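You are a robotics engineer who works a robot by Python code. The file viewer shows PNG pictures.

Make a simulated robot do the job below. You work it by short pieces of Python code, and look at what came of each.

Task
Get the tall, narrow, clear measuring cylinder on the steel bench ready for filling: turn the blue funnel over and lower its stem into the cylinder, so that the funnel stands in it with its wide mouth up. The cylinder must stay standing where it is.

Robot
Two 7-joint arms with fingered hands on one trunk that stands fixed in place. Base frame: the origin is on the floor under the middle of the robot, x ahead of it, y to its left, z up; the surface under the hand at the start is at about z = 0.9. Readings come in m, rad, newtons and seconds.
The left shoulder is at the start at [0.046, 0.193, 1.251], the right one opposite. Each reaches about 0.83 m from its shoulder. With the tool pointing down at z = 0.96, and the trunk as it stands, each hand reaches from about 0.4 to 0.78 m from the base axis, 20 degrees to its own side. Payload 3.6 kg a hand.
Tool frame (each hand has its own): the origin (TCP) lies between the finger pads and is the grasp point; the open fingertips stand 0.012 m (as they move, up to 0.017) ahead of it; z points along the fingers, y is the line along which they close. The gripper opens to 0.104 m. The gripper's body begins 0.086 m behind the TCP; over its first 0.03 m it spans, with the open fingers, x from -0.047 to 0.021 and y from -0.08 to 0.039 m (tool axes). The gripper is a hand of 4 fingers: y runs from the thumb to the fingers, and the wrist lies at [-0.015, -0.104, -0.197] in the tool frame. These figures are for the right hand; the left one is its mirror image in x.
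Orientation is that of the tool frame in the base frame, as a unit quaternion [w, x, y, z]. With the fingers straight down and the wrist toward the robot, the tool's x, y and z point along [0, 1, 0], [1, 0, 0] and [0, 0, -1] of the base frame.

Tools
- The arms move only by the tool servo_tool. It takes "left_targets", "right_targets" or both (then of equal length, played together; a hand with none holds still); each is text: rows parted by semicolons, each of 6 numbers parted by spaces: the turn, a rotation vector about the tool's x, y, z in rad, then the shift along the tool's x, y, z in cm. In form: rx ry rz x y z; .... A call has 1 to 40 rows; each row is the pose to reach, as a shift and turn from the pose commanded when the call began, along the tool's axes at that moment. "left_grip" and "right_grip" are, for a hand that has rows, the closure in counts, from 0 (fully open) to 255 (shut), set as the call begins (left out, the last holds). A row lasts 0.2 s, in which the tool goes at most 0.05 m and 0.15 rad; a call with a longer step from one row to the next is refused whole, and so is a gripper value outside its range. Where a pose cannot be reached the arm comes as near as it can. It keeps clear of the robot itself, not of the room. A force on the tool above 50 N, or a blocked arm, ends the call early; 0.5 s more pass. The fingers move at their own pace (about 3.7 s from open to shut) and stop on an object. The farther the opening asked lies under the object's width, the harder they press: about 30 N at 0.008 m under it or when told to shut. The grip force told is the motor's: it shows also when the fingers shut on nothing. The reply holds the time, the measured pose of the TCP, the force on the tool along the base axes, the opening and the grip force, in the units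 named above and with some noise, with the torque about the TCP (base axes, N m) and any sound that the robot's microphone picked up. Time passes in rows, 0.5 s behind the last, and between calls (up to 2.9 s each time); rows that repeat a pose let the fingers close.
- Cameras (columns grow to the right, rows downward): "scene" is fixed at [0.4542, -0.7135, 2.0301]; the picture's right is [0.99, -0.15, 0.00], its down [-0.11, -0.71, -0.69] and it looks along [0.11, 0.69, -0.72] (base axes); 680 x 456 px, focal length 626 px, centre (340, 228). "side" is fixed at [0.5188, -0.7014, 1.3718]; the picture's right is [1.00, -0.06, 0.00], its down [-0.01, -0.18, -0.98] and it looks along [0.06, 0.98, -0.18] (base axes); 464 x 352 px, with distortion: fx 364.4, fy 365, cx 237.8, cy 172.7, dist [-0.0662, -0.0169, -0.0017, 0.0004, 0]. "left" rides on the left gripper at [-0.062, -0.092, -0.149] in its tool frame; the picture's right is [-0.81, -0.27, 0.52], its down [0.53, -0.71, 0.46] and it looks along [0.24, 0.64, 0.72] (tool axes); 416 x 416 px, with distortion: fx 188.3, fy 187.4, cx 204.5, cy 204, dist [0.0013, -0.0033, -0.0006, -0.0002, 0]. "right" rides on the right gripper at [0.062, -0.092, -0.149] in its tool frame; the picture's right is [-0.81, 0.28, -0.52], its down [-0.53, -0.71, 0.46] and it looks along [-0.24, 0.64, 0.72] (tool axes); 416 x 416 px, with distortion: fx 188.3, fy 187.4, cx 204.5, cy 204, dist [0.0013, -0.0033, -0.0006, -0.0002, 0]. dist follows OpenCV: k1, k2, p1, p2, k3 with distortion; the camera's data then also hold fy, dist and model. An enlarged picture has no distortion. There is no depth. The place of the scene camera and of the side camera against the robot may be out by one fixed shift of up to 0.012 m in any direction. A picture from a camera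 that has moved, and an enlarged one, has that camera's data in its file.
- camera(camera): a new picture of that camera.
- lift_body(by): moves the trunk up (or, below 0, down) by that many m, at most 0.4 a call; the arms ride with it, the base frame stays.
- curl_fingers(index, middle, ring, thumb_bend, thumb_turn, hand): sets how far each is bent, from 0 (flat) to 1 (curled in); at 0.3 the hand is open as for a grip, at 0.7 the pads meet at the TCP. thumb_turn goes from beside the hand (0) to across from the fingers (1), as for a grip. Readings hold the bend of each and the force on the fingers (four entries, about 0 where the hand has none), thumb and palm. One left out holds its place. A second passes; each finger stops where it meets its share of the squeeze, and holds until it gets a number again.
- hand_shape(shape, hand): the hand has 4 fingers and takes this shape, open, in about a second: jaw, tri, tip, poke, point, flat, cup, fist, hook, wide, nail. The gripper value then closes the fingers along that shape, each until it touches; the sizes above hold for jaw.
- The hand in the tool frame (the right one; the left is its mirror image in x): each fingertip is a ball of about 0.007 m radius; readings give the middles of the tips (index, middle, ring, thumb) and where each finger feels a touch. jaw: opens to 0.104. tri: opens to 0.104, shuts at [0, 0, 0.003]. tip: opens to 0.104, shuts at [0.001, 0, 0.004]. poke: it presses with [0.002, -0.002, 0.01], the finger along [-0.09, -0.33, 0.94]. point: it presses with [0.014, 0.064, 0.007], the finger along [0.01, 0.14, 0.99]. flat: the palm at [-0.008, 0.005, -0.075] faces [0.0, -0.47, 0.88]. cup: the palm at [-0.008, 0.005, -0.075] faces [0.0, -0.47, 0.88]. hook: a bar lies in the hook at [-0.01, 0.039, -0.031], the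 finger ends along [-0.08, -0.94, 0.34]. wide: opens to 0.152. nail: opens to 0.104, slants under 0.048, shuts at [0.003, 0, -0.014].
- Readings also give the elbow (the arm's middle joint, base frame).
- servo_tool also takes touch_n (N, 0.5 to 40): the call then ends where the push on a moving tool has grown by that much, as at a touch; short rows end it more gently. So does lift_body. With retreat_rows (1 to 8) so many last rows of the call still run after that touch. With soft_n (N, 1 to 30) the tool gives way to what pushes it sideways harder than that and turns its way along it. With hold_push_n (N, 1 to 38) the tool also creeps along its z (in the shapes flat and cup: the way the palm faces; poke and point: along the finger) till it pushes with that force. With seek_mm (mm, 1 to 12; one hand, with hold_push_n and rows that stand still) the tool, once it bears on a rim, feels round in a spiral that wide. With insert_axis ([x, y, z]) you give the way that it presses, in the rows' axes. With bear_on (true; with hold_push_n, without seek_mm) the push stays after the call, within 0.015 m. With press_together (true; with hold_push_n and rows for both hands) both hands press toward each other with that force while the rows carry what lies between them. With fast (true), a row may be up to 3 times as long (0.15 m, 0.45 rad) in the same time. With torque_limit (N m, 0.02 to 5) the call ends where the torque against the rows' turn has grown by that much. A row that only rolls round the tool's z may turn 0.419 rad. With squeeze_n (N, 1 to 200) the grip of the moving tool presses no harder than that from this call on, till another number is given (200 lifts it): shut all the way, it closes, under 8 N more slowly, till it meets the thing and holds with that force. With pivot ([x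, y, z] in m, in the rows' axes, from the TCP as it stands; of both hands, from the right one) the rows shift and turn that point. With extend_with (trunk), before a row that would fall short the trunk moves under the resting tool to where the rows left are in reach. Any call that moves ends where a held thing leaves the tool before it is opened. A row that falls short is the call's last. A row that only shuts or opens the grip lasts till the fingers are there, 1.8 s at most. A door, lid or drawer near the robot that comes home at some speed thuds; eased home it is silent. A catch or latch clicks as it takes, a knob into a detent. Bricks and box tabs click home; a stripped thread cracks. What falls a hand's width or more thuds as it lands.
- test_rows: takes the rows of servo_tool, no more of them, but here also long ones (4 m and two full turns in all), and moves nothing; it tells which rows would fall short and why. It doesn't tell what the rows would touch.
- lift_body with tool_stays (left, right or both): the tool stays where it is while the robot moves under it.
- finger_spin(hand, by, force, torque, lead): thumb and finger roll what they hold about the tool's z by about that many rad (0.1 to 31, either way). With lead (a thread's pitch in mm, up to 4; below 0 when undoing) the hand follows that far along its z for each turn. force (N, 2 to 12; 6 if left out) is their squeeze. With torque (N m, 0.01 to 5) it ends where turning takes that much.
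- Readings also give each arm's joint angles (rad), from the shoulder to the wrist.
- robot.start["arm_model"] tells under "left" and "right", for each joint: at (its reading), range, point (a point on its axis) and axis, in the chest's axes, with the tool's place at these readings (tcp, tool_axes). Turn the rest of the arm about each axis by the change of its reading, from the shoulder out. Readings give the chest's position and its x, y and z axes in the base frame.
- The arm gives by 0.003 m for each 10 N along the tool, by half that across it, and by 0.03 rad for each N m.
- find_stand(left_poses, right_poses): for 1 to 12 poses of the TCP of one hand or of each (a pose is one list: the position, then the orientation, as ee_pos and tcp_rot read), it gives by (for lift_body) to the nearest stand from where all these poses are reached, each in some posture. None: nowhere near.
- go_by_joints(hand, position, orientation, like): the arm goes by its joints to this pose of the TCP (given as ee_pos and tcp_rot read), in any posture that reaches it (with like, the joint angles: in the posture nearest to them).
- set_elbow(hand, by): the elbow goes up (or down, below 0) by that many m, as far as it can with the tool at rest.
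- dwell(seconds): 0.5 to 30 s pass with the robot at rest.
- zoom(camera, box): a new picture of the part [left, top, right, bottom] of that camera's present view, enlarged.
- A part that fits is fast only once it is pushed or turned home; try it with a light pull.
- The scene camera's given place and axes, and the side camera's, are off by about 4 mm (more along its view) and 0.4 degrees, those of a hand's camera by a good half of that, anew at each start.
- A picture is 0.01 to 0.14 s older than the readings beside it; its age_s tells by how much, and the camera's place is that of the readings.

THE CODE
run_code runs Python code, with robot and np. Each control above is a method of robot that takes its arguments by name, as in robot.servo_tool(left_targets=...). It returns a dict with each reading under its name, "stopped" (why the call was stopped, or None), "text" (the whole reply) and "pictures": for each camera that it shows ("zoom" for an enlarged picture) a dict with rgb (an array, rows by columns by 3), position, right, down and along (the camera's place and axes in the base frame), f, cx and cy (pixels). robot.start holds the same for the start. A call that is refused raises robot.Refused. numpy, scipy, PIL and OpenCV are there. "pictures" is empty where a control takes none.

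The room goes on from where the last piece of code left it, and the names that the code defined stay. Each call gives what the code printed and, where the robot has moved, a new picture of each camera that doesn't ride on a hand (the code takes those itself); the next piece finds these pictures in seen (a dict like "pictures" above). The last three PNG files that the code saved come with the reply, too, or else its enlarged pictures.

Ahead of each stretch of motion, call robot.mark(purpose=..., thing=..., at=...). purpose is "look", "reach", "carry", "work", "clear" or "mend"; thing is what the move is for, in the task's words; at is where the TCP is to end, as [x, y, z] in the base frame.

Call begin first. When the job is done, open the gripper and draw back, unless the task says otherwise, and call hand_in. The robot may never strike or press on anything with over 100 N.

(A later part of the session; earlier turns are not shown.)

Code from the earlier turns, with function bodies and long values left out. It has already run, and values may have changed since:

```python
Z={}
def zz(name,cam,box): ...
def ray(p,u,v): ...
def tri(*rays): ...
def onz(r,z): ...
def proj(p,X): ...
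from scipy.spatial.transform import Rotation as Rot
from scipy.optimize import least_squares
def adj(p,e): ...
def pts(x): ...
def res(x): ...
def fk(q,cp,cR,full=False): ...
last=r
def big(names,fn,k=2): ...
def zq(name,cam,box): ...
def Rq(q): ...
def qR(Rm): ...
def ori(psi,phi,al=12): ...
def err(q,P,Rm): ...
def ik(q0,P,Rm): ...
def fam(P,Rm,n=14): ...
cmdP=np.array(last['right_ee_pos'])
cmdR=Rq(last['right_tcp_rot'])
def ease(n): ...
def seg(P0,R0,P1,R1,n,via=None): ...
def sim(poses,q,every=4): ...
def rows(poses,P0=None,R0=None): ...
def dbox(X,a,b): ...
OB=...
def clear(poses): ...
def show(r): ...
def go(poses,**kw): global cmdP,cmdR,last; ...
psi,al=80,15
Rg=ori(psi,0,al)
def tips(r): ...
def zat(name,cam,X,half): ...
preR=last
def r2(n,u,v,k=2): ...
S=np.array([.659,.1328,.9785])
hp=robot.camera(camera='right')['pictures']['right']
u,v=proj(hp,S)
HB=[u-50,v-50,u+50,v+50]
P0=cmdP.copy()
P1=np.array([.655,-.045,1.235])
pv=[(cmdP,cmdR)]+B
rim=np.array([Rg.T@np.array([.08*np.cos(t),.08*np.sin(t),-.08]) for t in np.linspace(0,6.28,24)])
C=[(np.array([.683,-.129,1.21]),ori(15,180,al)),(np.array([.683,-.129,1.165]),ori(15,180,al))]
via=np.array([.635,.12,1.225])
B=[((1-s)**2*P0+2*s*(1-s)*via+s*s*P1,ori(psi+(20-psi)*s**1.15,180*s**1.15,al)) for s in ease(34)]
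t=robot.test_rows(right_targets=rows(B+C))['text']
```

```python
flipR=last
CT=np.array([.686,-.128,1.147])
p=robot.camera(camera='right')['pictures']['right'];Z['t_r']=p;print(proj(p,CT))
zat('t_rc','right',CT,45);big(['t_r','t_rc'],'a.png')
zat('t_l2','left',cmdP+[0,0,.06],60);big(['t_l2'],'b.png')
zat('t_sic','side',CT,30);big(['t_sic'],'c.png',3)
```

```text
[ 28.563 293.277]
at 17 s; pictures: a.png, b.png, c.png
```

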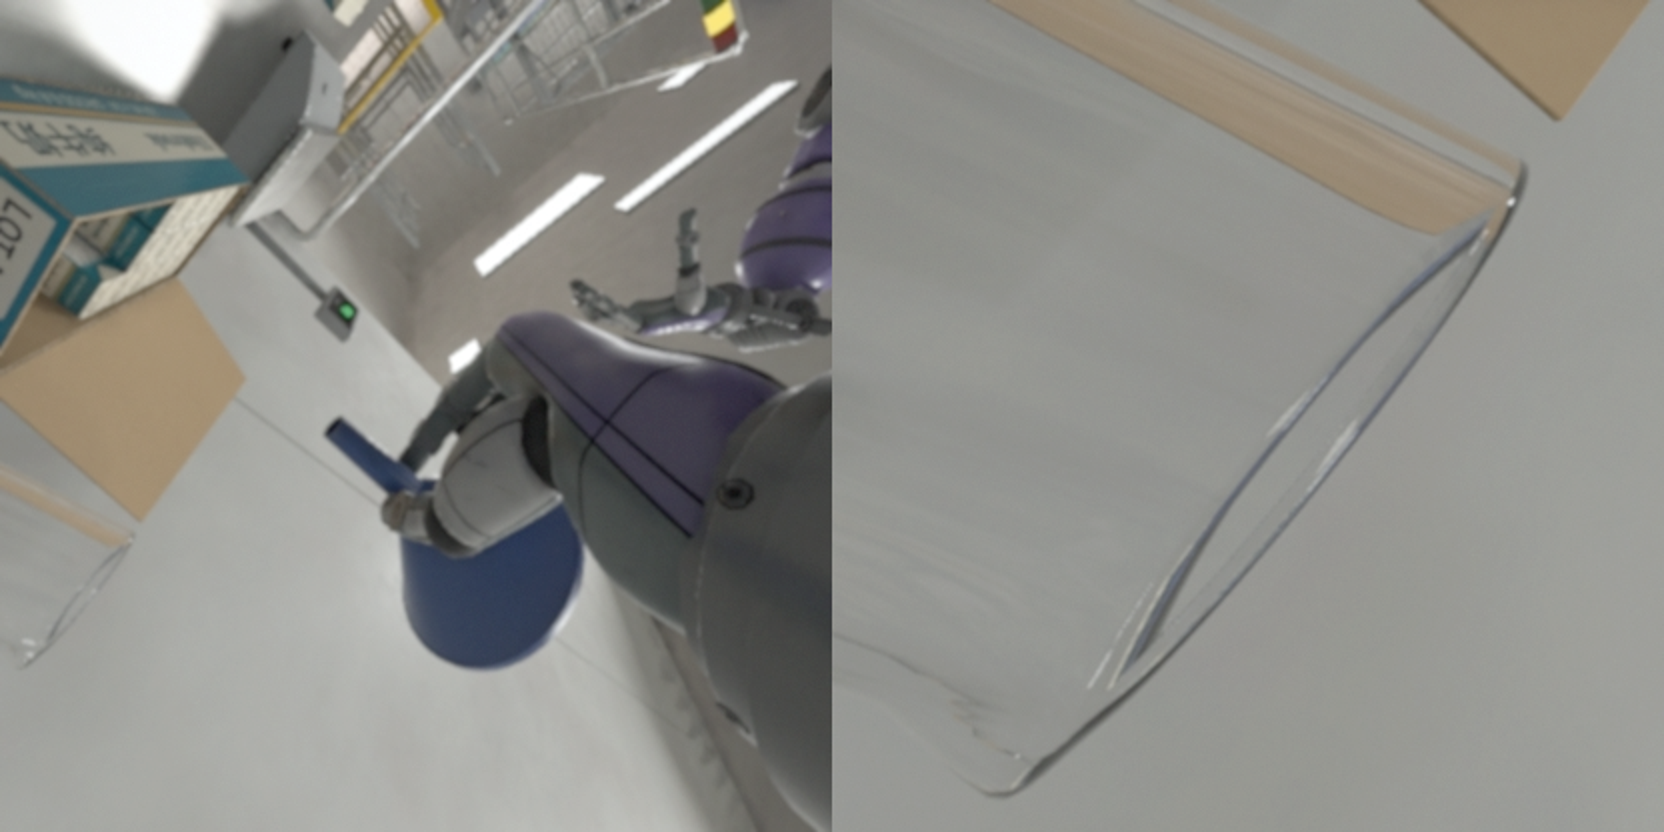

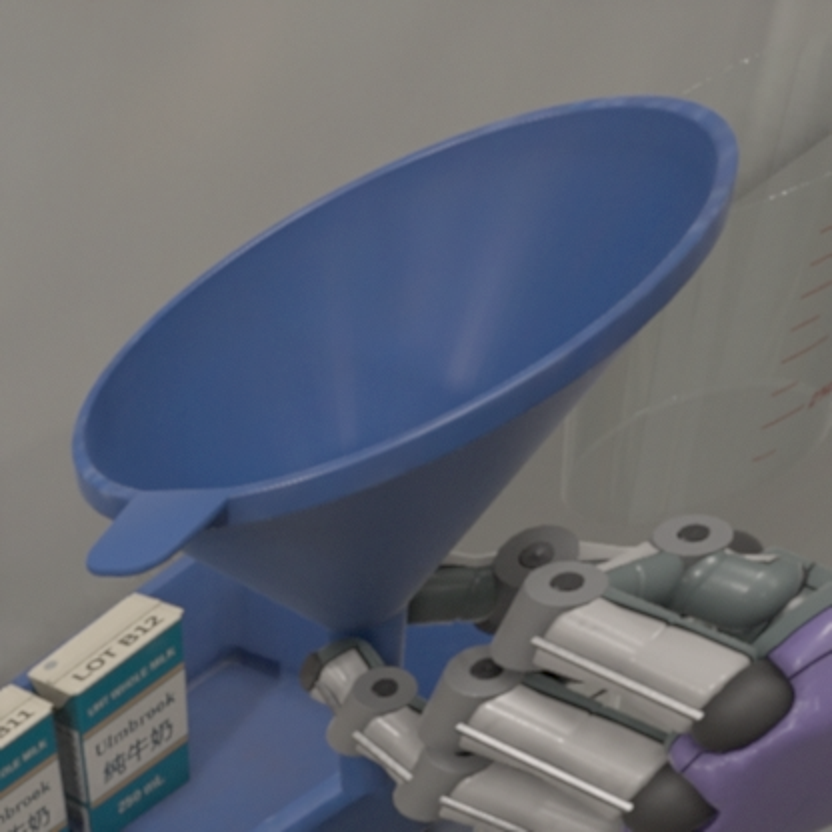

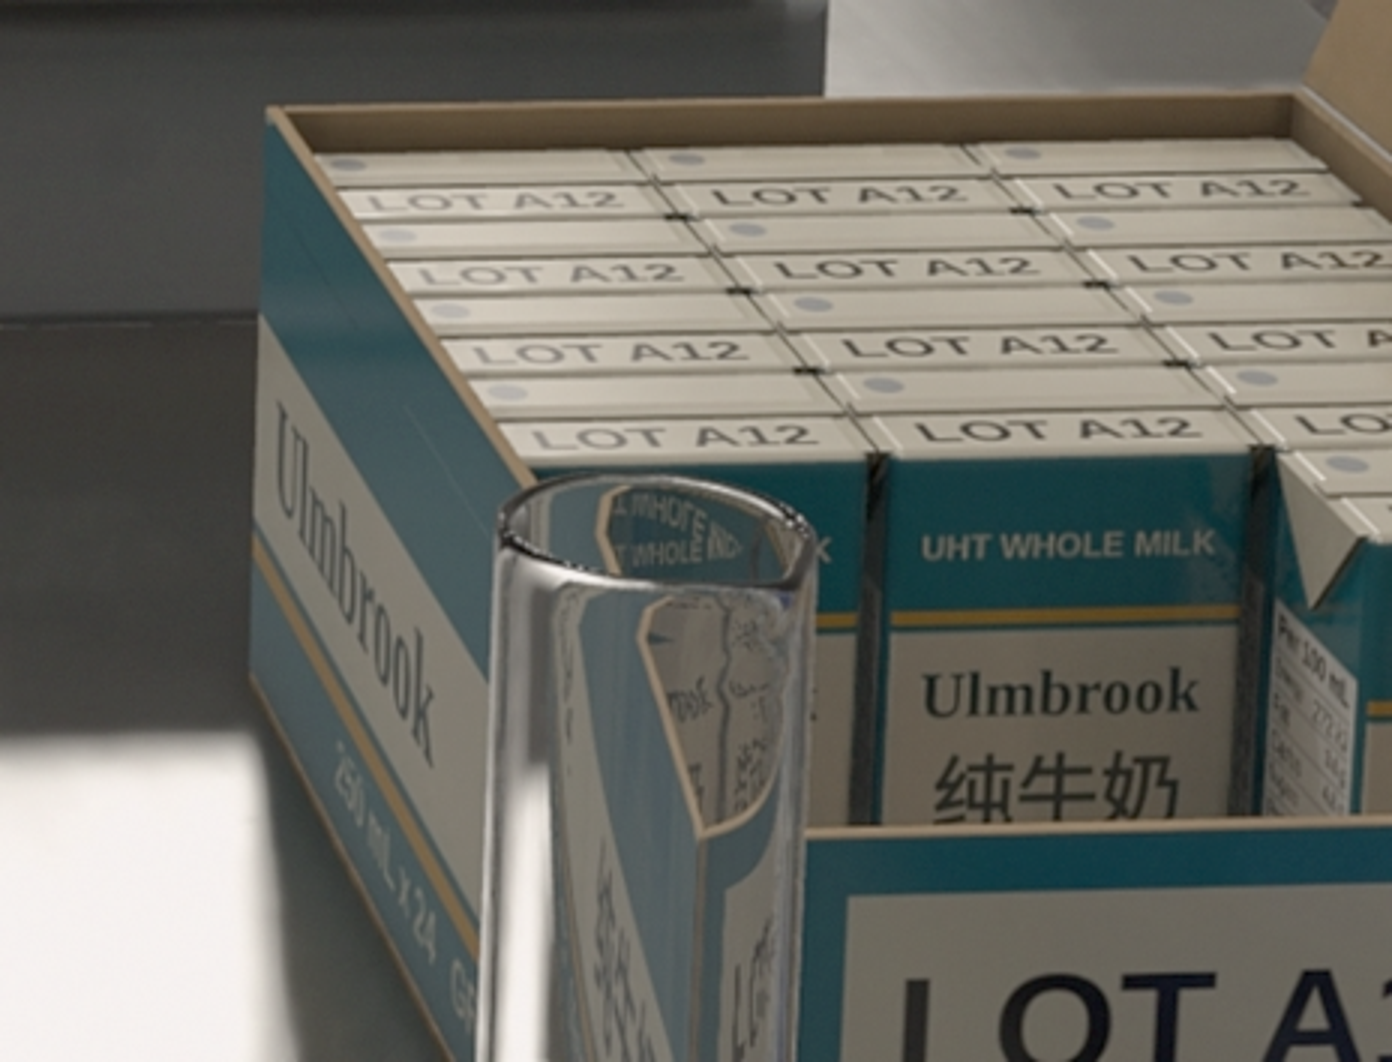

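```python
def adjc(p,e):
    M=np.array([p['right'],p['down'],p['along']]).T
    return adj(p,np.r_[M@e[:3],M@e[3:]])
PO=[('f_sc',0,'F0',323.5,98,1),('f_si',1,'F0',223,56,1),('rf',2,'F0',236.5,87.5,1),('lf',3,'F0',142.5,63.5,1),('p_sc',0,'F0',629,317,2),('p_r',2,'F0',233,383,2),('p_l',3,'F0',304,409,2),('p_si',1,'F0',432,222,2),
('p_sc',0,'I',841,533,2),('p_r',2,'I',528,214,2),('p_l',3,'I',396,271,2),('p_sc',0,'Th',454,530,2),('p_l',3,'Th',525,492,2),
('c_sc',0,'CT',372.5,73,1),('t_sic',1,'CT',657,532,3),('rc',2,'CT',300,108,1),('lc',3,'CT',268,59,1),('t_sc',0,'CT',747,785,2),
('t_sc',0,'a',604,497,2),('t_si',1,'a',613,495,3),('t_l2',3,'a',537,555,2),('t_sc',0,'b',554,399,2),('t_si',1,'b',545,460,3),('t_l2',3,'b',386,688,2),
('t_sc',0,'c',474,395,2),('t_si',1,'c',423,360,3),('t_l2',3,'c',567,581,2),('t_sc',0,'d',483,476,2),('t_si',1,'d',429,420,3),('t_l2',3,'d',693,533,2),
('t_si',1,'T',648,688,3),('k2',2,'T',147,194,2)]
CI=[('t_sc',0,'rim',2,[(472,245),(500,178),(660,124),(760,150),(830,205),(853,275),(820,343),(700,390),(600,378),(510,322)]),
('t_si',1,'rim',3,[(420,108),(550,130),(700,141),(850,145),(961,137),(850,116),(700,104)]),
('t_l2',3,'rim',2,[(74,445),(130,338),(300,210),(480,127),(640,96),(738,160),(690,258),(550,372),(400,448),(280,488)]),
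('t_rc',2,'cyl',2,[(693,165),(650,275),(560,395),(450,535),(340,650),(560,300),(470,395),(390,505)])]
names=['F0','I','Th','CT','a','b','c','d','T']
th=np.linspace(0,2*np.pi,721)
def circ(c,a,r):
    e1=np.cross(a,[0,1,0]);e1/=np.linalg.norm(e1);e2=np.cross(a,e1)
    return c+r*(np.outer(np.cos(th),e1)+np.outer(np.sin(th),e2))
def dpoly(uv,pt):
    a=uv[:-1];d=uv[1:]-a;t=np.clip(((pt-a)*d).sum(1)/(d*d).sum(1),0,1);e=a+t[:,None]*d-pt;n=np.linalg.norm(e,axis=1);i=n.argmin()
    return n[i]*np.sign(d[i,0]*e[i,1]-d[i,1]*e[i,0])
def unpack(x):
    return x[:24].reshape(4,6),x[24:27],x[27:32],dict(zip(names,x[32:].reshape(-1,3)))
def cam(n,c,E,sh):
    p=adjc(Z[n],E[c])
    if c<2:p['position']=p['position']+sh
    return p
def res(x):
    E,sh,(ax,ay,L,Rr,Rc),P=unpack(x);r=[]
    for n,c,k,u,v,s in PO: r+=list((proj(cam(n,c,E,sh),P[k])-[u/s,v/s])/(3 if k in('I','Th') else 1.5))
    a=np.array([ax,ay,1]);a/=np.linalg.norm(a)
    for n,c,k,s,pp in CI:
        uv=proj(cam(n,c,E,sh),circ(P['T']+L*a,a,Rr) if k=='rim' else circ(P['CT'],np.array([0,0,1.]),Rc))
        r+=[dpoly(uv,np.array(p)/s)/(2 if k=='rim' else 8) for p in pp]
    for c in range(4):
        s=1 if c<2 else .6
        r+=list(E[c,:3]/(np.array([.0025,.0025,.004])*s))+list(E[c,3:]/(np.radians(.25)*s))
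    r+=list(sh/0.005)+list((P['I']-tips(preR)[0])/.001)+list((P['Th']-tips(preR)[3])/.001)
    m=tips(flipR)[[0,3]].mean(0)+0.002*Rq(flipR['right_tcp_rot'])[:,2]
    r+=list(np.cross(m-P['T'],a)/.0012)
    return np.array(r)
x0=np.r_[np.zeros(27),0,0,.123,.057,.0155,np.concatenate([tri(*[r2(n,u,v,s) for n,c,k,u,v,s in PO if k==nm])[0] for nm in names])]
sol=least_squares(res,x0,x_scale=0.001);E,sh,fp,PT=unpack(sol.x)
sd=unpack(np.sqrt(np.diag(np.linalg.inv(sol.jac.T@sol.jac))))
print(sol.cost,len(sol.fun),E,sh,fp,sd[2]);print({k:(PT[k],sd[3][k]) for k in('F0','CT','T')})
Rf=Rq(flipR['right_tcp_rot']);Pf=np.array(flipR['right_ee_pos'])
ax=np.r_[fp[:2],1];ax/=np.linalg.norm(ax)
Tt=Rf.T@(PT['T']-Pf);at=Rf.T@ax;print('tool',Tt,at,[Rf.T@(PT[k]-Pf) for k in 'ab'])
```

```text
9.114913156503222 135 [[-0.0003  0.0001 -0.0017  0.0001  0.0025 -0.0005]
 [ 0.0009 -0.0007  0.003  -0.0028  0.0002 -0.001 ]
 [-0.0023 -0.0015 -0.0007 -0.0014  0.0002 -0.0003]
 [ 0.0011  0.0003 -0.0029 -0.0007  0.0026  0.001 ]] [0.0024 0.0031 0.0036] [0.0361 0.0263 0.1244 0.057  0.0143] [0.0058 0.0061 0.0008 0.0003 0.0013]
{'F0': (array([0.6587, 0.1334, 1.0242]), array([0.0006, 0.0007, 0.0007])), 'CT': (array([ 0.6845, -0.1262,  1.15  ]), array([0.0007, 0.0007, 0.0005])), 'T': (array([ 0.6591, -0.0461,  1.1872]), array([0.0006, 0.0008, 0.0005]))}
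tool [ 0.0466 -0.002  -0.0084] [-0.9554  0.0148  0.295 ] [array([-0.0078, -0.0227, -0.0185]), array([-0.0042,  0.0199, -0.0111])]
at 17 s; pictures: none, as the robot has not moved
```

```python
CT=PT['CT'].copy()
Rn=ori(17,180,al);a=Rn@at;w=np.cross(a,[0,0,1]);Rp=Rot.from_rotvec(w/np.linalg.norm(w)*np.arcsin(np.linalg.norm(w))).as_matrix()@Rn
H=CT+[0,0,.010]-Rp@Tt
D=seg(cmdP,cmdR,H,Rp,10,via=[H[0],H[1]+.005,cmdP[2]])
t=robot.test_rows(right_targets=rows(D+[(H-[0,0,.042],Rp)]))['text'];print(t,H,clear(D))
if t.startswith('every'):
    robot.mark(purpose='carry',thing='blue funnel',at=list(H-[0,0,.04]))
    go(D)
    zat('v_si','side',CT+[0,0,.055],55);big(['v_si'],'a.png',3)
    zat('v_r','right',CT+[0,0,.025],55);zat('v_l','left',CT+[0,0,.04],45);big(['v_r','v_l'],'b.png')
    zat('v_sc','scene',CT+[0,0,.08],55);big(['v_sc'],'c.png')
    Tn=np.array(last['right_ee_pos'])+Rq(last['right_tcp_rot'])@Tt
    for n,c,k in(('v_si',1,3),('v_r',2,2),('v_l',3,2),('v_sc',0,2)): print(n,proj(cam(n,c,E,sh),np.array([Tn,CT]))*k)
```

```text
every row is in reach
right fingertips at the last pose, as now bent (base frame): [[0.679, -0.114, 1.164], [0.623, -0.146, 1.156], [0.613, -0.151, 1.169], [0.685, -0.141, 1.164]] [ 0.6786 -0.1267  1.207 ] {'cyl': np.float64(0.042), 'milk': np.float64(0.287), 'box': np.float64(0.254), 'beaker': np.float64(0.037), 'table': np.float64(0.167), 'lhand': np.float64(0.249)}
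stopped None
t: 19.7
right_ee_pos: [0.6794, -0.1268, 1.2057]
right_tcp_rot: [0.793, -0.083, 0.59, 0.124]
right_wrist_force: [1.1, 1.2, -0.3]
right_moment: [0.0, -0.02, 0.0]
right_width: 0.0125
right_gripper_force: 11.8
right_shape: tip
right_bend: [0.65, 1.0, 1.0, 0.64, 1.0]
right_finger forces: [10.2, 0.1, 0.1, 0.0, 10.1, 0.0]
right_fingertips: [[0.0009, 0.0118, 0.0037], [-0.0091, -0.0021, -0.0599], [-0.0254, -0.0037, -0.0663], [0.0018, -0.015, 0.0033]]
right_touch: [[0.0007, 0.008, 0.0055], -, -, [0.0025, -0.0097, 0.0042]]
right_joint angles: [1.04, 0.278, -0.052, 1.41, -1.386, 0.922, 0.321]
right_elbow: [0.2626, -0.2743, 1.0431]
right joints allow a turn about the tool's z of: [1.92, -1.745]
trunk travel left (down, up): [-0.477, 0.06]
chest position: [0.0271, 0.0005, 1.258]
chest axes: [[0.9434, 0.0, -0.3316], [0.0, 1.0, 0.0], [0.3316, 0.0, 0.9434]]
miss [ 0.0008 -0.0001 -0.0013] [-0.0017  0.0055  0.0024]
v_si [[667.0964 808.0214]
 [661.9843 854.6536]]
v_r [[332.727  345.6383]
 [280.2985 295.935 ]]
v_l [[450.4857 556.9114]
 [445.5601 591.6937]]
v_sc [[624.769  691.7646]
 [618.1582 715.8151]]
at 20 s; pictures: scene, side, a.png, b.png, c.png
```

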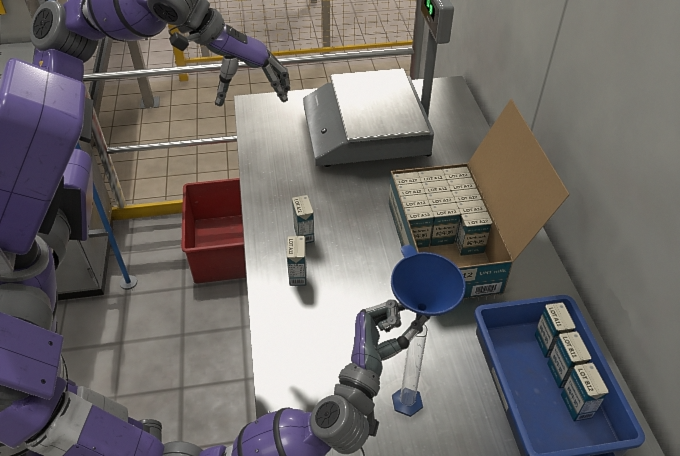

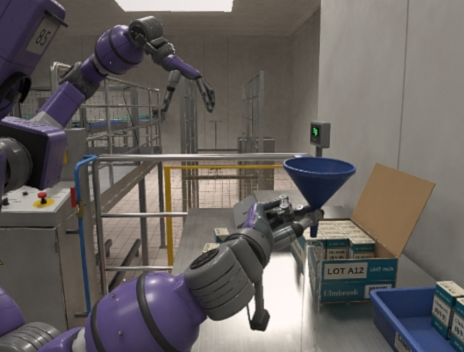

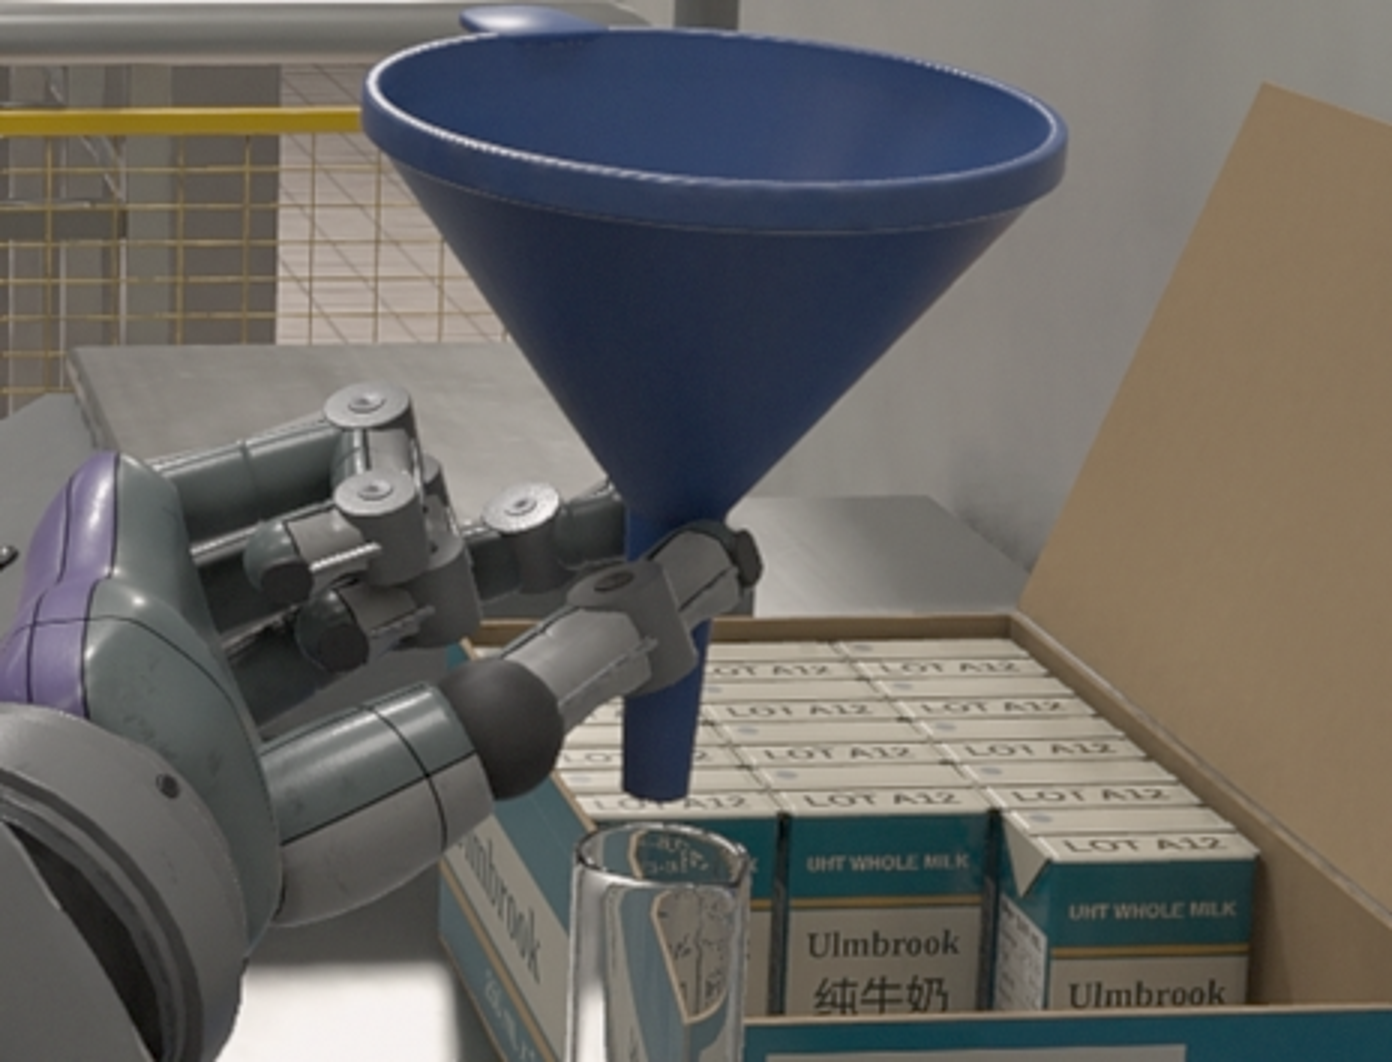

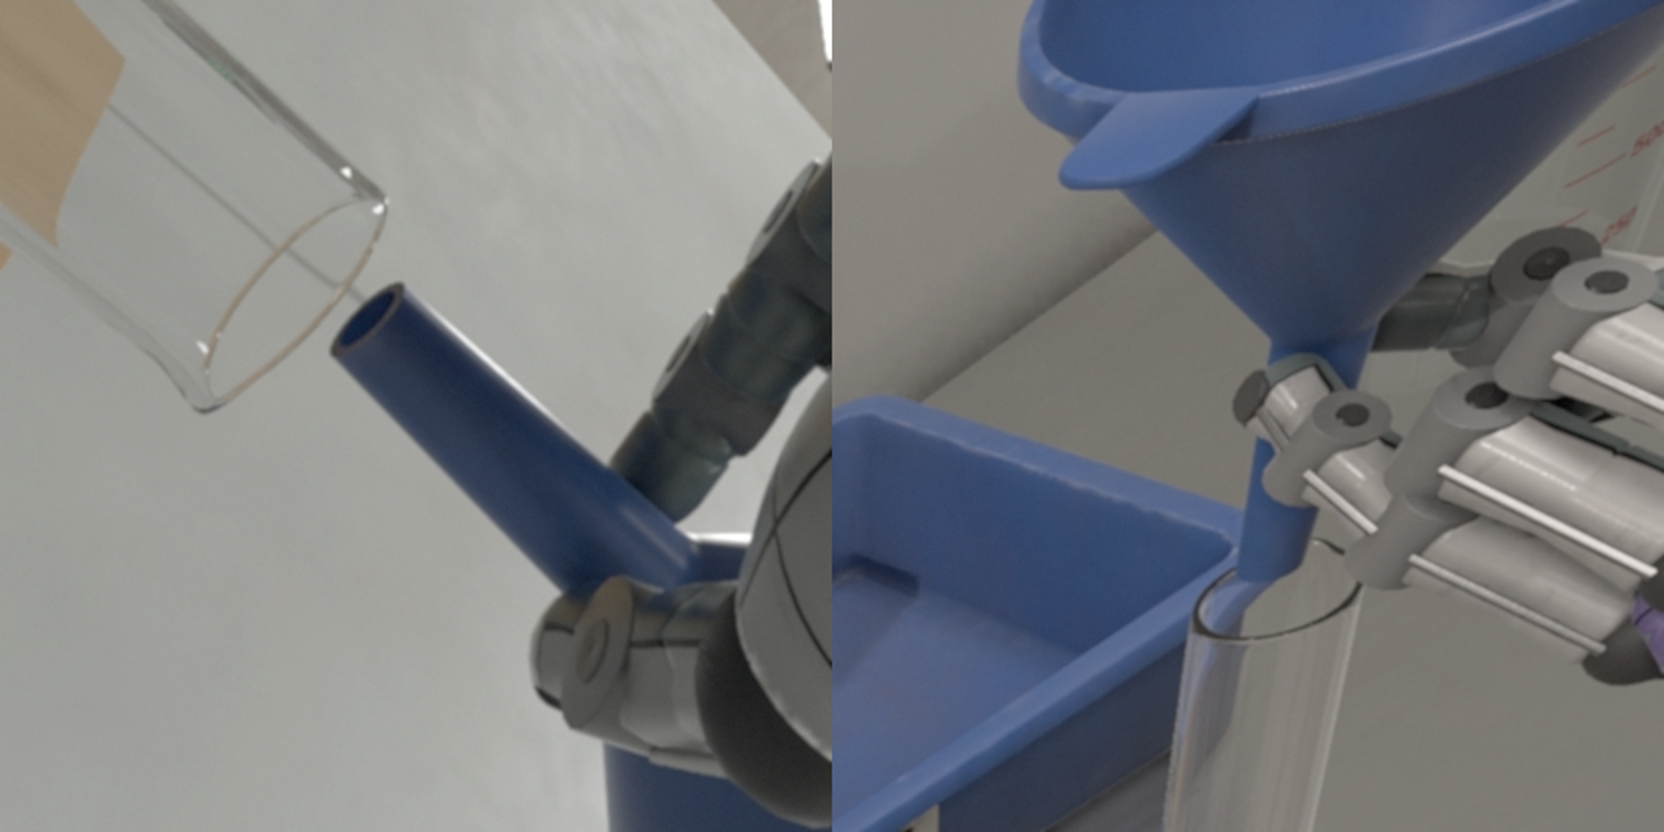

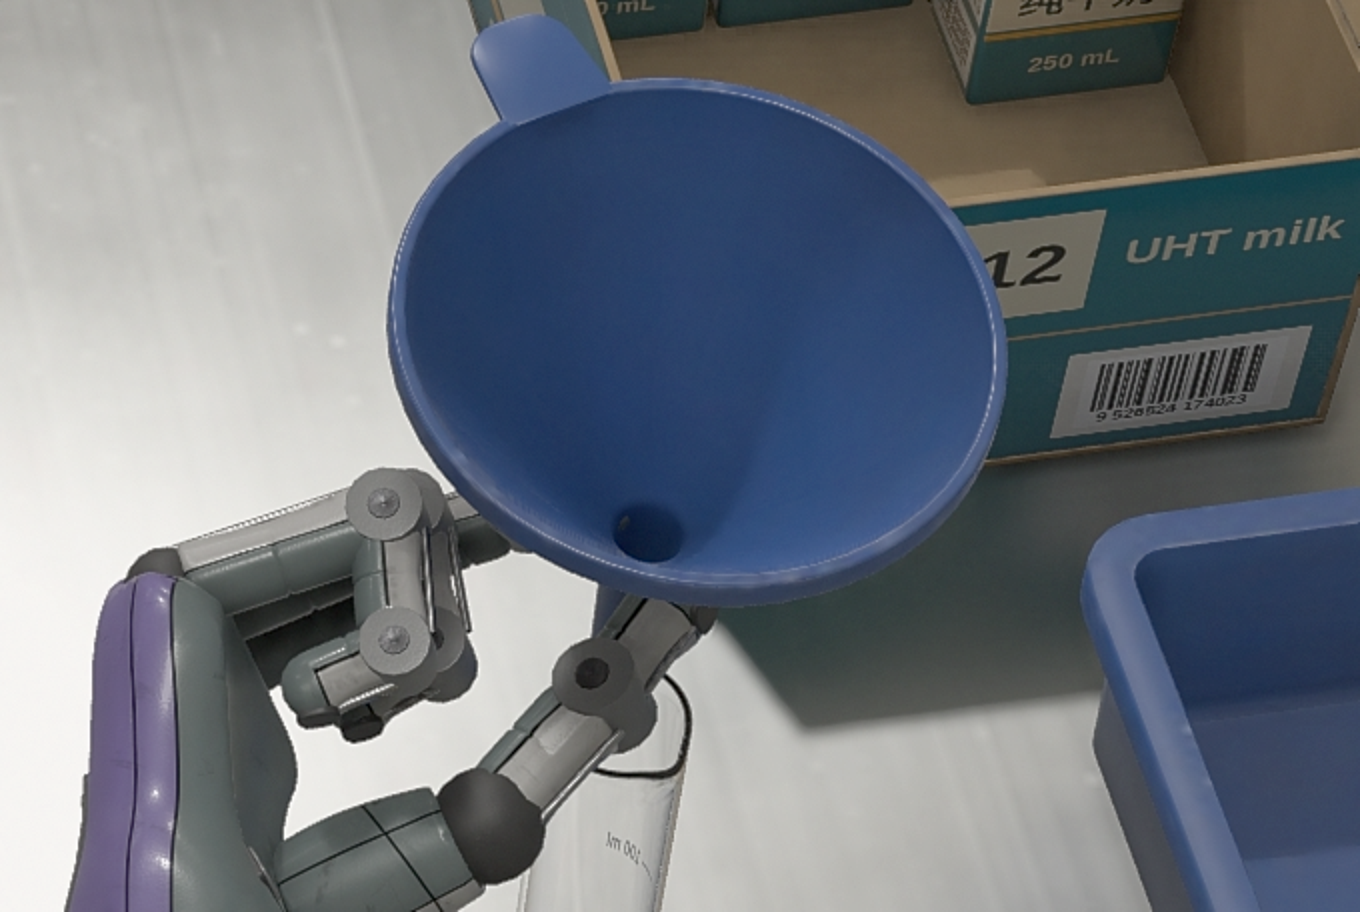

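```python
def cr(n,c,u,v,k): return ray(cam(n,c,E,sh),u/k,v/k)
def fit(TO,RO,T0):
    def rr(x):
        a=np.r_[x[3:5],1];a/=np.linalg.norm(a);r=[]
        for n,c,u,v,k in TO: r+=list(proj(cam(n,c,E,sh),x[:3])-[u/k,v/k])
        for n,c,k,pp in RO:
            uv=proj(cam(n,c,E,sh),circ(x[:3]+fp[2]*a,a,fp[3]));r+=[dpoly(uv,np.array(p)/k)/1.5 for p in pp]
        return r
    s=least_squares(rr,np.r_[T0,0,0],x_scale=.001);return s.x,s.cost
print('CT',tri(cr('v_si',1,662,854,3),cr('v_r',2,292,292,2),cr('v_l',3,446,591,2)))
TO=[('v_si',1,655,790,3),('v_r',2,367,320,2),('v_l',3,437,563,2)]
print('T',tri(*[cr(*o) for o in TO]))
RO=[('v_si',1,3,[(364,88),(450,38),(700,28),(900,55),(1000,85),(1067,135),(1000,173),(800,186),(600,168),(450,138)]),
('v_sc',0,2,[(388,315),(420,205),(670,78),(840,122),(950,205),(1007,360),(940,512),(720,584),(550,543),(440,445)])]
x,c=fit(TO,RO,Tn);print(x,c,np.degrees(x[3:]))
Rf=Rq(last['right_tcp_rot']);Pf=np.array(last['right_ee_pos']);a2=np.r_[x[3:],1];a2/=np.linalg.norm(a2)
print(Rf.T@(x[:3]-Pf),Rf.T@a2,'before',Tt,at)
zq('k3','right',HB);big(['k2','k3'],'a.png')
```

```text
CT (array([ 0.6841, -0.1258,  1.1504]), [0.000629432284539245, 0.0006579069203160686, 0.0001509244110332046])
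T (array([ 0.6835, -0.1217,  1.1607]), [0.0006258764004397131, 0.0007386795009476983, 0.00037023771273157253])
[ 0.683  -0.1217  1.1607  0.0191 -0.0841] 8.560587885414392 [ 1.0941 -4.8194]
[ 0.0446  0.0032 -0.0083] [-0.9566 -0.071   0.2825] before [ 0.0466 -0.002  -0.0084] [-0.9554  0.0148  0.295 ]
at 20 s; pictures: a.png
```

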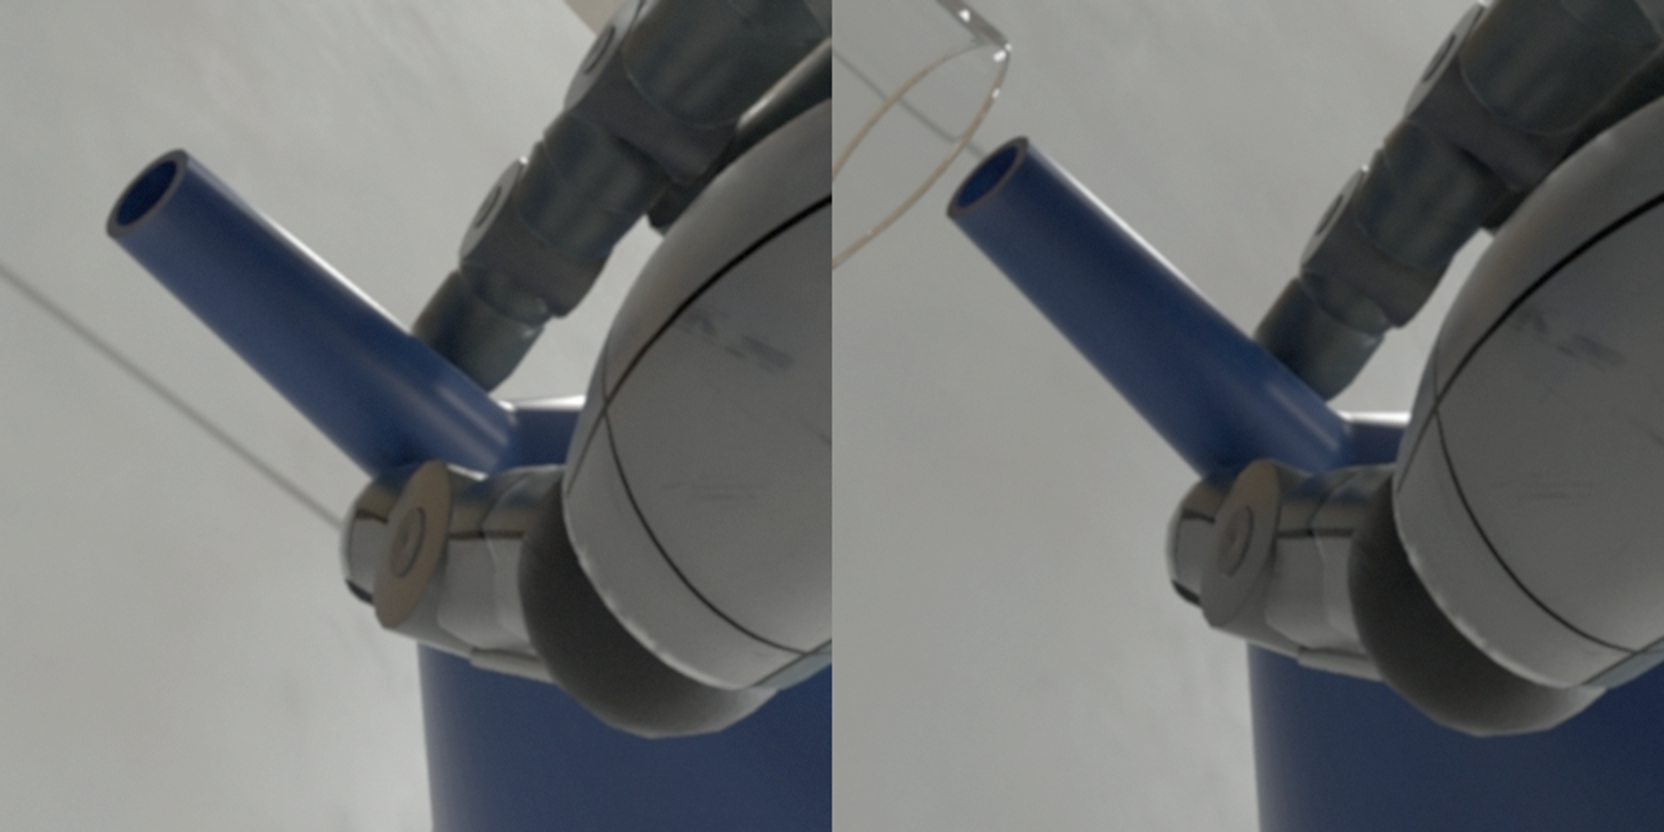

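```python
CT=np.array([.6842,-.1259,1.1503])
Tm=0.65*(Rf.T@(x[:3]-Pf))+0.35*Tt;am=0.65*(Rf.T@a2)+0.35*at;am/=np.linalg.norm(am)
a=Rf@am;w=np.cross(a,[0,0,1]);dR=Rot.from_rotvec(w).as_matrix()
Rp=dR@cmdR;Pd=CT+[0,0,-.006]-dR@Rf@Tm;Pd[:2]+=0.5*(cmdP-Pf)[:2]
print(Pd,cmdP)
robot.mark(purpose='carry',thing='blue funnel',at=[Pd[0],Pd[1],1.168])
go(seg(cmdP,cmdR,Pd,Rp,6,via=[Pd[0],Pd[1],cmdP[2]-.002]))
def look():
    zat('v_si','side',CT+[0,0,.055],55);big(['v_si'],'a.png',3)
    zat('v_r','right',CT+[0,0,.005],55);zat('v_l','left',CT+[0,0,.04],45);big(['v_r','v_l'],'b.png')
    zat('v_sc','scene',CT+[0,0,.08],55);big(['v_sc'],'c.png')
    Tn=np.array(last['right_ee_pos'])+Rq(last['right_tcp_rot'])@Tm
    for n,c,k in(('v_si',1,3),('v_r',2,2),('v_l',3,2),('v_sc',0,2)): print(n,proj(cam(n,c,E,sh),np.array([Tn,CT]))*k)
look()
```

```text
[ 0.6788 -0.1268  1.1901] [ 0.6786 -0.1267  1.207 ]
stopped None
t: 21.3
right_ee_pos: [0.6789, -0.1277, 1.1886]
right_tcp_rot: [0.798, -0.105, 0.584, 0.107]
right_wrist_force: [-0.2, -0.4, -1.2]
right_moment: [-0.05, 0.02, 0.01]
right_width: 0.0112
right_gripper_force: 11.6
right_shape: tip
right_bend: [0.65, 1.0, 1.0, 0.65, 1.0]
right_finger forces: [10.5, 0.0, 0.0, 0.0, 10.4, 0.0]
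right_fingertips: [[0.0009, 0.0118, 0.0037], [-0.0091, -0.0021, -0.0599], [-0.0254, -0.0037, -0.0663], [0.0015, -0.0154, 0.0029]]
right_touch: [[0.0006, 0.008, 0.0044], -, -, [0.0014, -0.0099, 0.005]]
right_joint angles: [1.025, 0.281, -0.056, 1.389, -1.381, 0.942, 0.243]
right_elbow: [0.2584, -0.2764, 1.039]
right joints allow a turn about the tool's z of: [2.094, -1.745]
trunk travel left (down, up): [-0.477, 0.06]
chest position: [0.027, 0.0006, 1.258]
chest axes: [[0.9435, 0.0, -0.3315], [0.0, 1.0, 0.0], [0.3315, 0.0, 0.9435]]
miss [ 0.0001 -0.0009 -0.0015] [-0.0005 -0.0038  0.0011]
v_si [[660.179  894.0059]
 [660.1068 852.1918]]
v_r [[360.6569 359.2834]
 [405.6289 396.0261]]
v_l [[443.3393 617.6257]
 [445.4617 591.8656]]
v_sc [[614.7236 745.951 ]
 [616.6937 722.1297]]
at 21 s; pictures: scene, side, a.png, b.png, c.png
```

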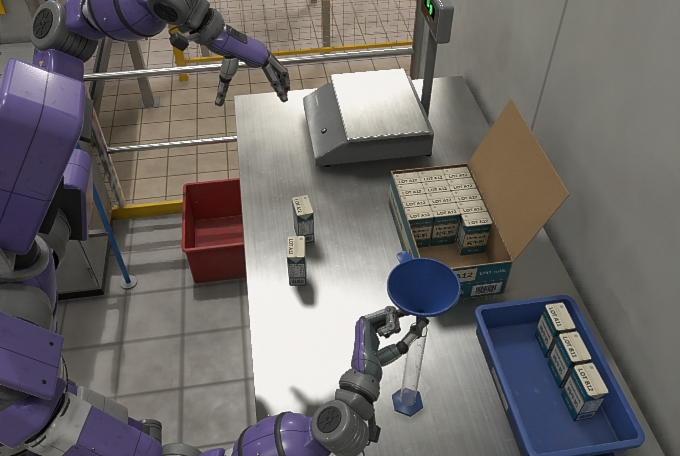

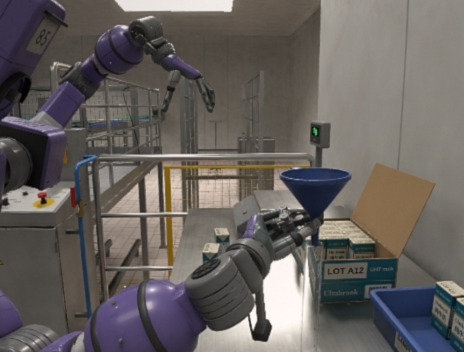

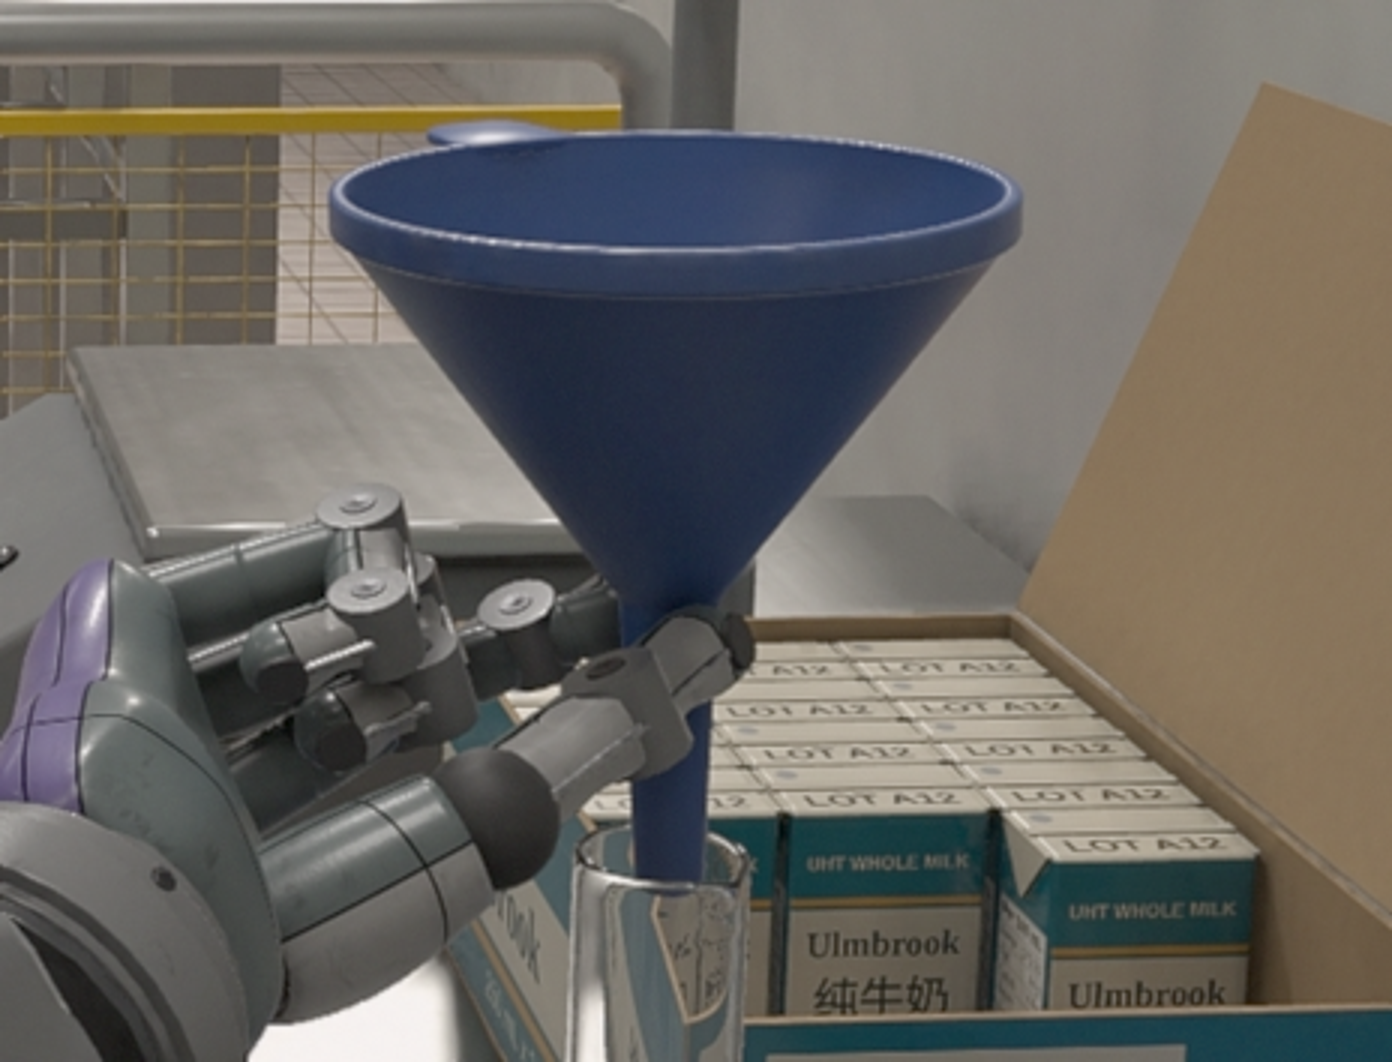

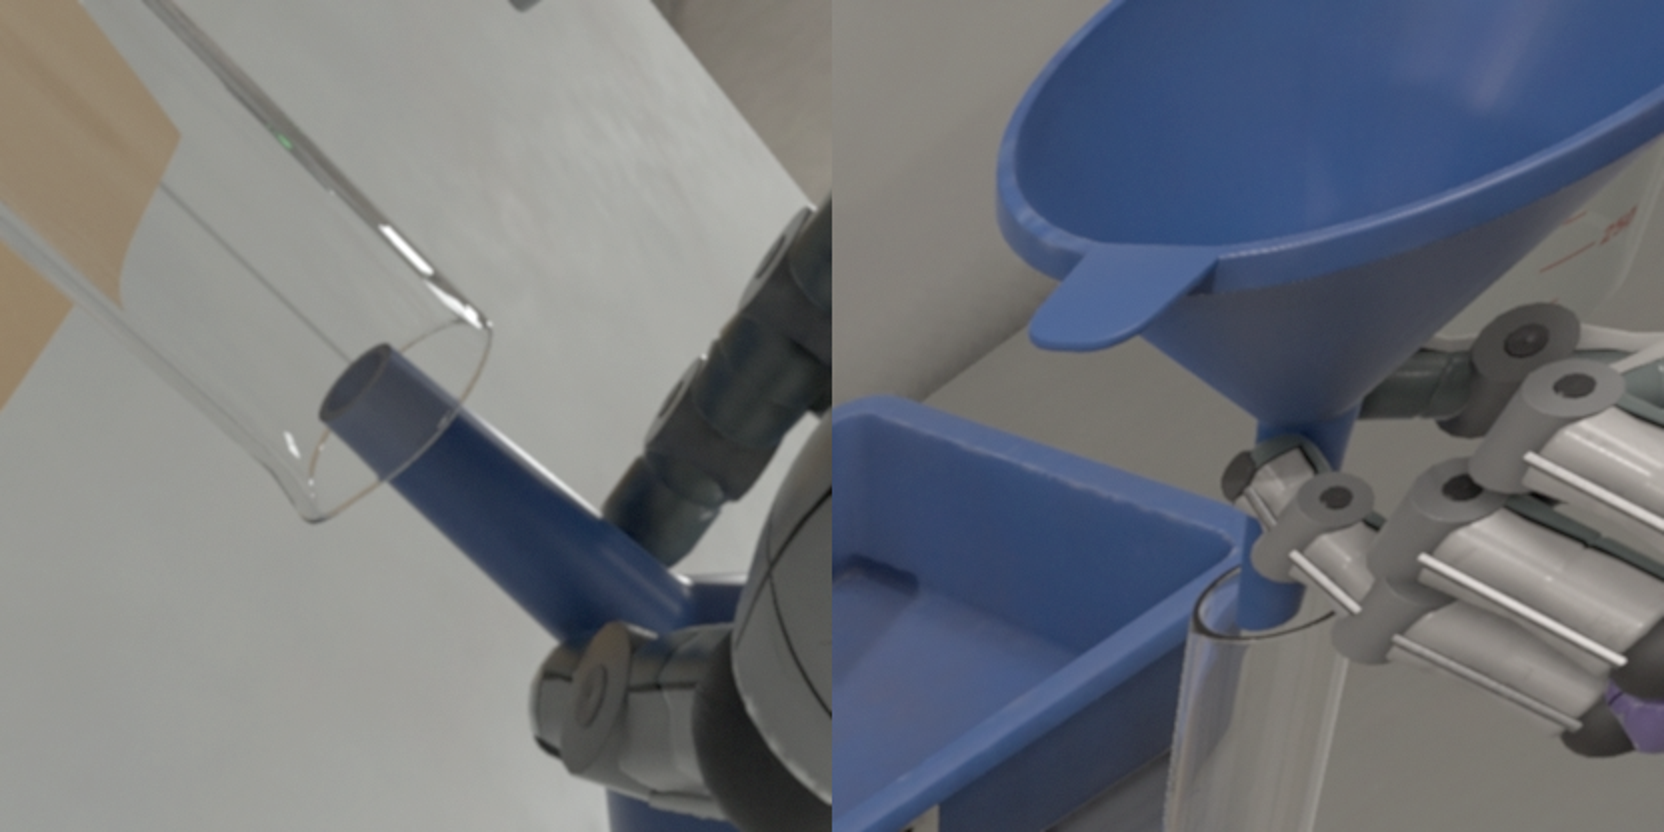

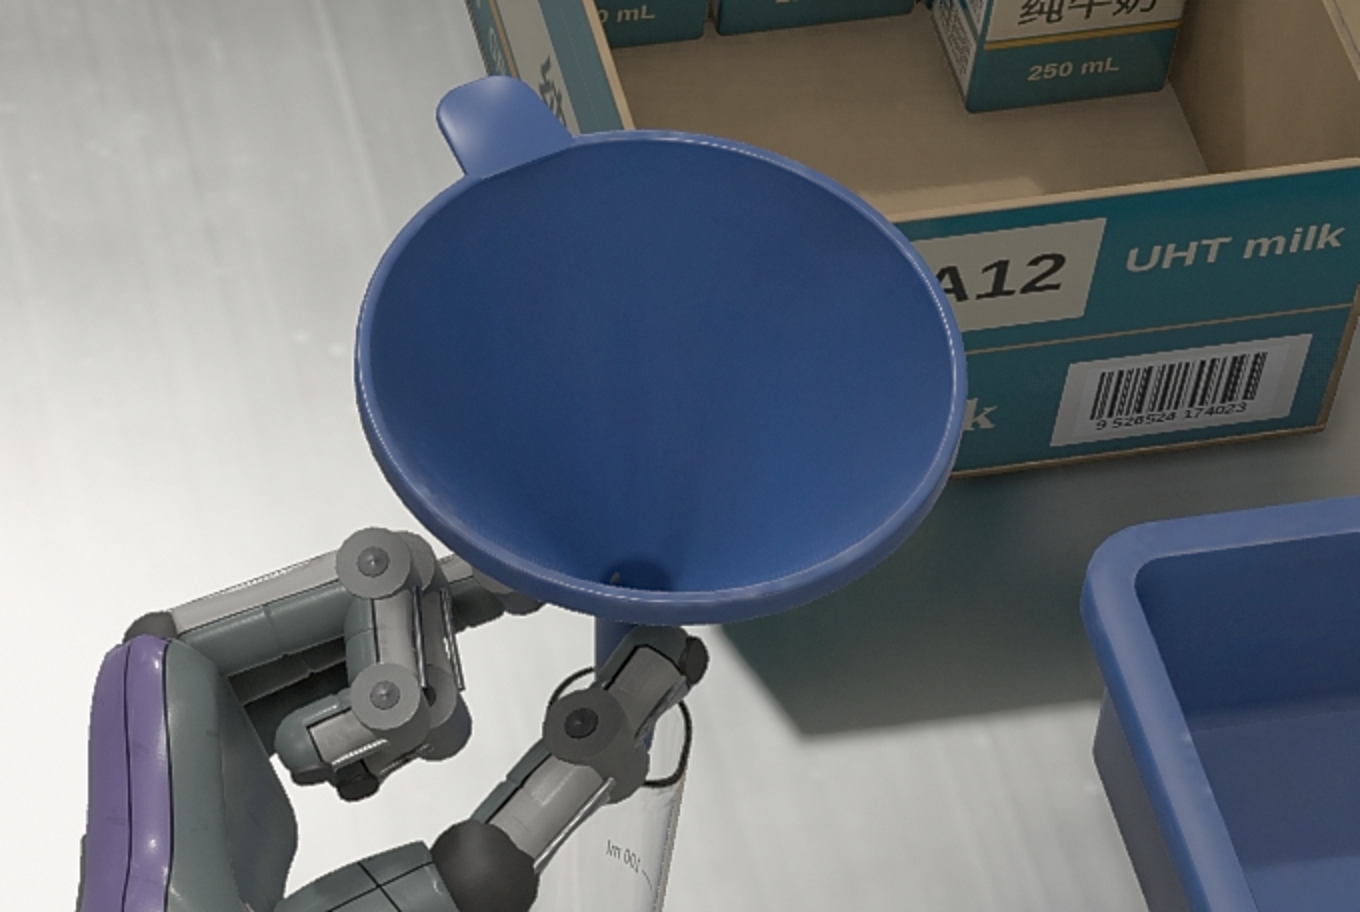

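```python
go(seg(cmdP,cmdR,cmdP+[-.0003,.0015,-.0195],cmdR,6))
look()
```

```text
stopped None
t: 22.8
right_ee_pos: [0.6779, -0.1259, 1.1699]
right_tcp_rot: [0.798, -0.105, 0.584, 0.107]
right_wrist_force: [-0.7, 0.0, -0.4]
right_moment: [-0.02, 0.02, 0.01]
right_width: 0.0112
right_gripper_force: 12.0
right_shape: tip
right_bend: [0.65, 1.0, 1.0, 0.65, 1.0]
right_finger forces: [10.5, 0.1, 0.0, 0.0, 10.4, 0.1]
right_fingertips: [[0.0009, 0.0118, 0.0037], [-0.0091, -0.0021, -0.0599], [-0.0254, -0.0037, -0.0663], [0.0015, -0.0154, 0.0029]]
right_touch: [[0.0012, 0.0092, 0.0049], -, -, [0.0013, -0.0099, 0.005]]
right_joint angles: [0.997, 0.267, -0.049, 1.365, -1.36, 0.949, 0.182]
right_elbow: [0.2517, -0.2734, 1.0318]
right joints allow a turn about the tool's z of: [2.094, -1.745]
trunk travel left (down, up): [-0.477, 0.06]
chest position: [0.027, 0.0006, 1.258]
chest axes: [[0.9435, 0.0, -0.3315], [0.0, 1.0, 0.0], [0.3315, 0.0, 0.9435]]
miss [-0.0006 -0.0006 -0.0007] [-0.0005 -0.0038  0.0011]
v_si [[647.8082 990.3976]
 [660.1068 852.1918]]
v_r [[271.0886 255.8583]
 [408.1086 401.1747]]
v_l [[427.5096 691.253 ]
 [445.7658 591.766 ]]
v_sc [[599.7274 790.9391]
 [616.6937 722.1297]]
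at 23 s; pictures: scene, side, a.png, b.png, c.png
```

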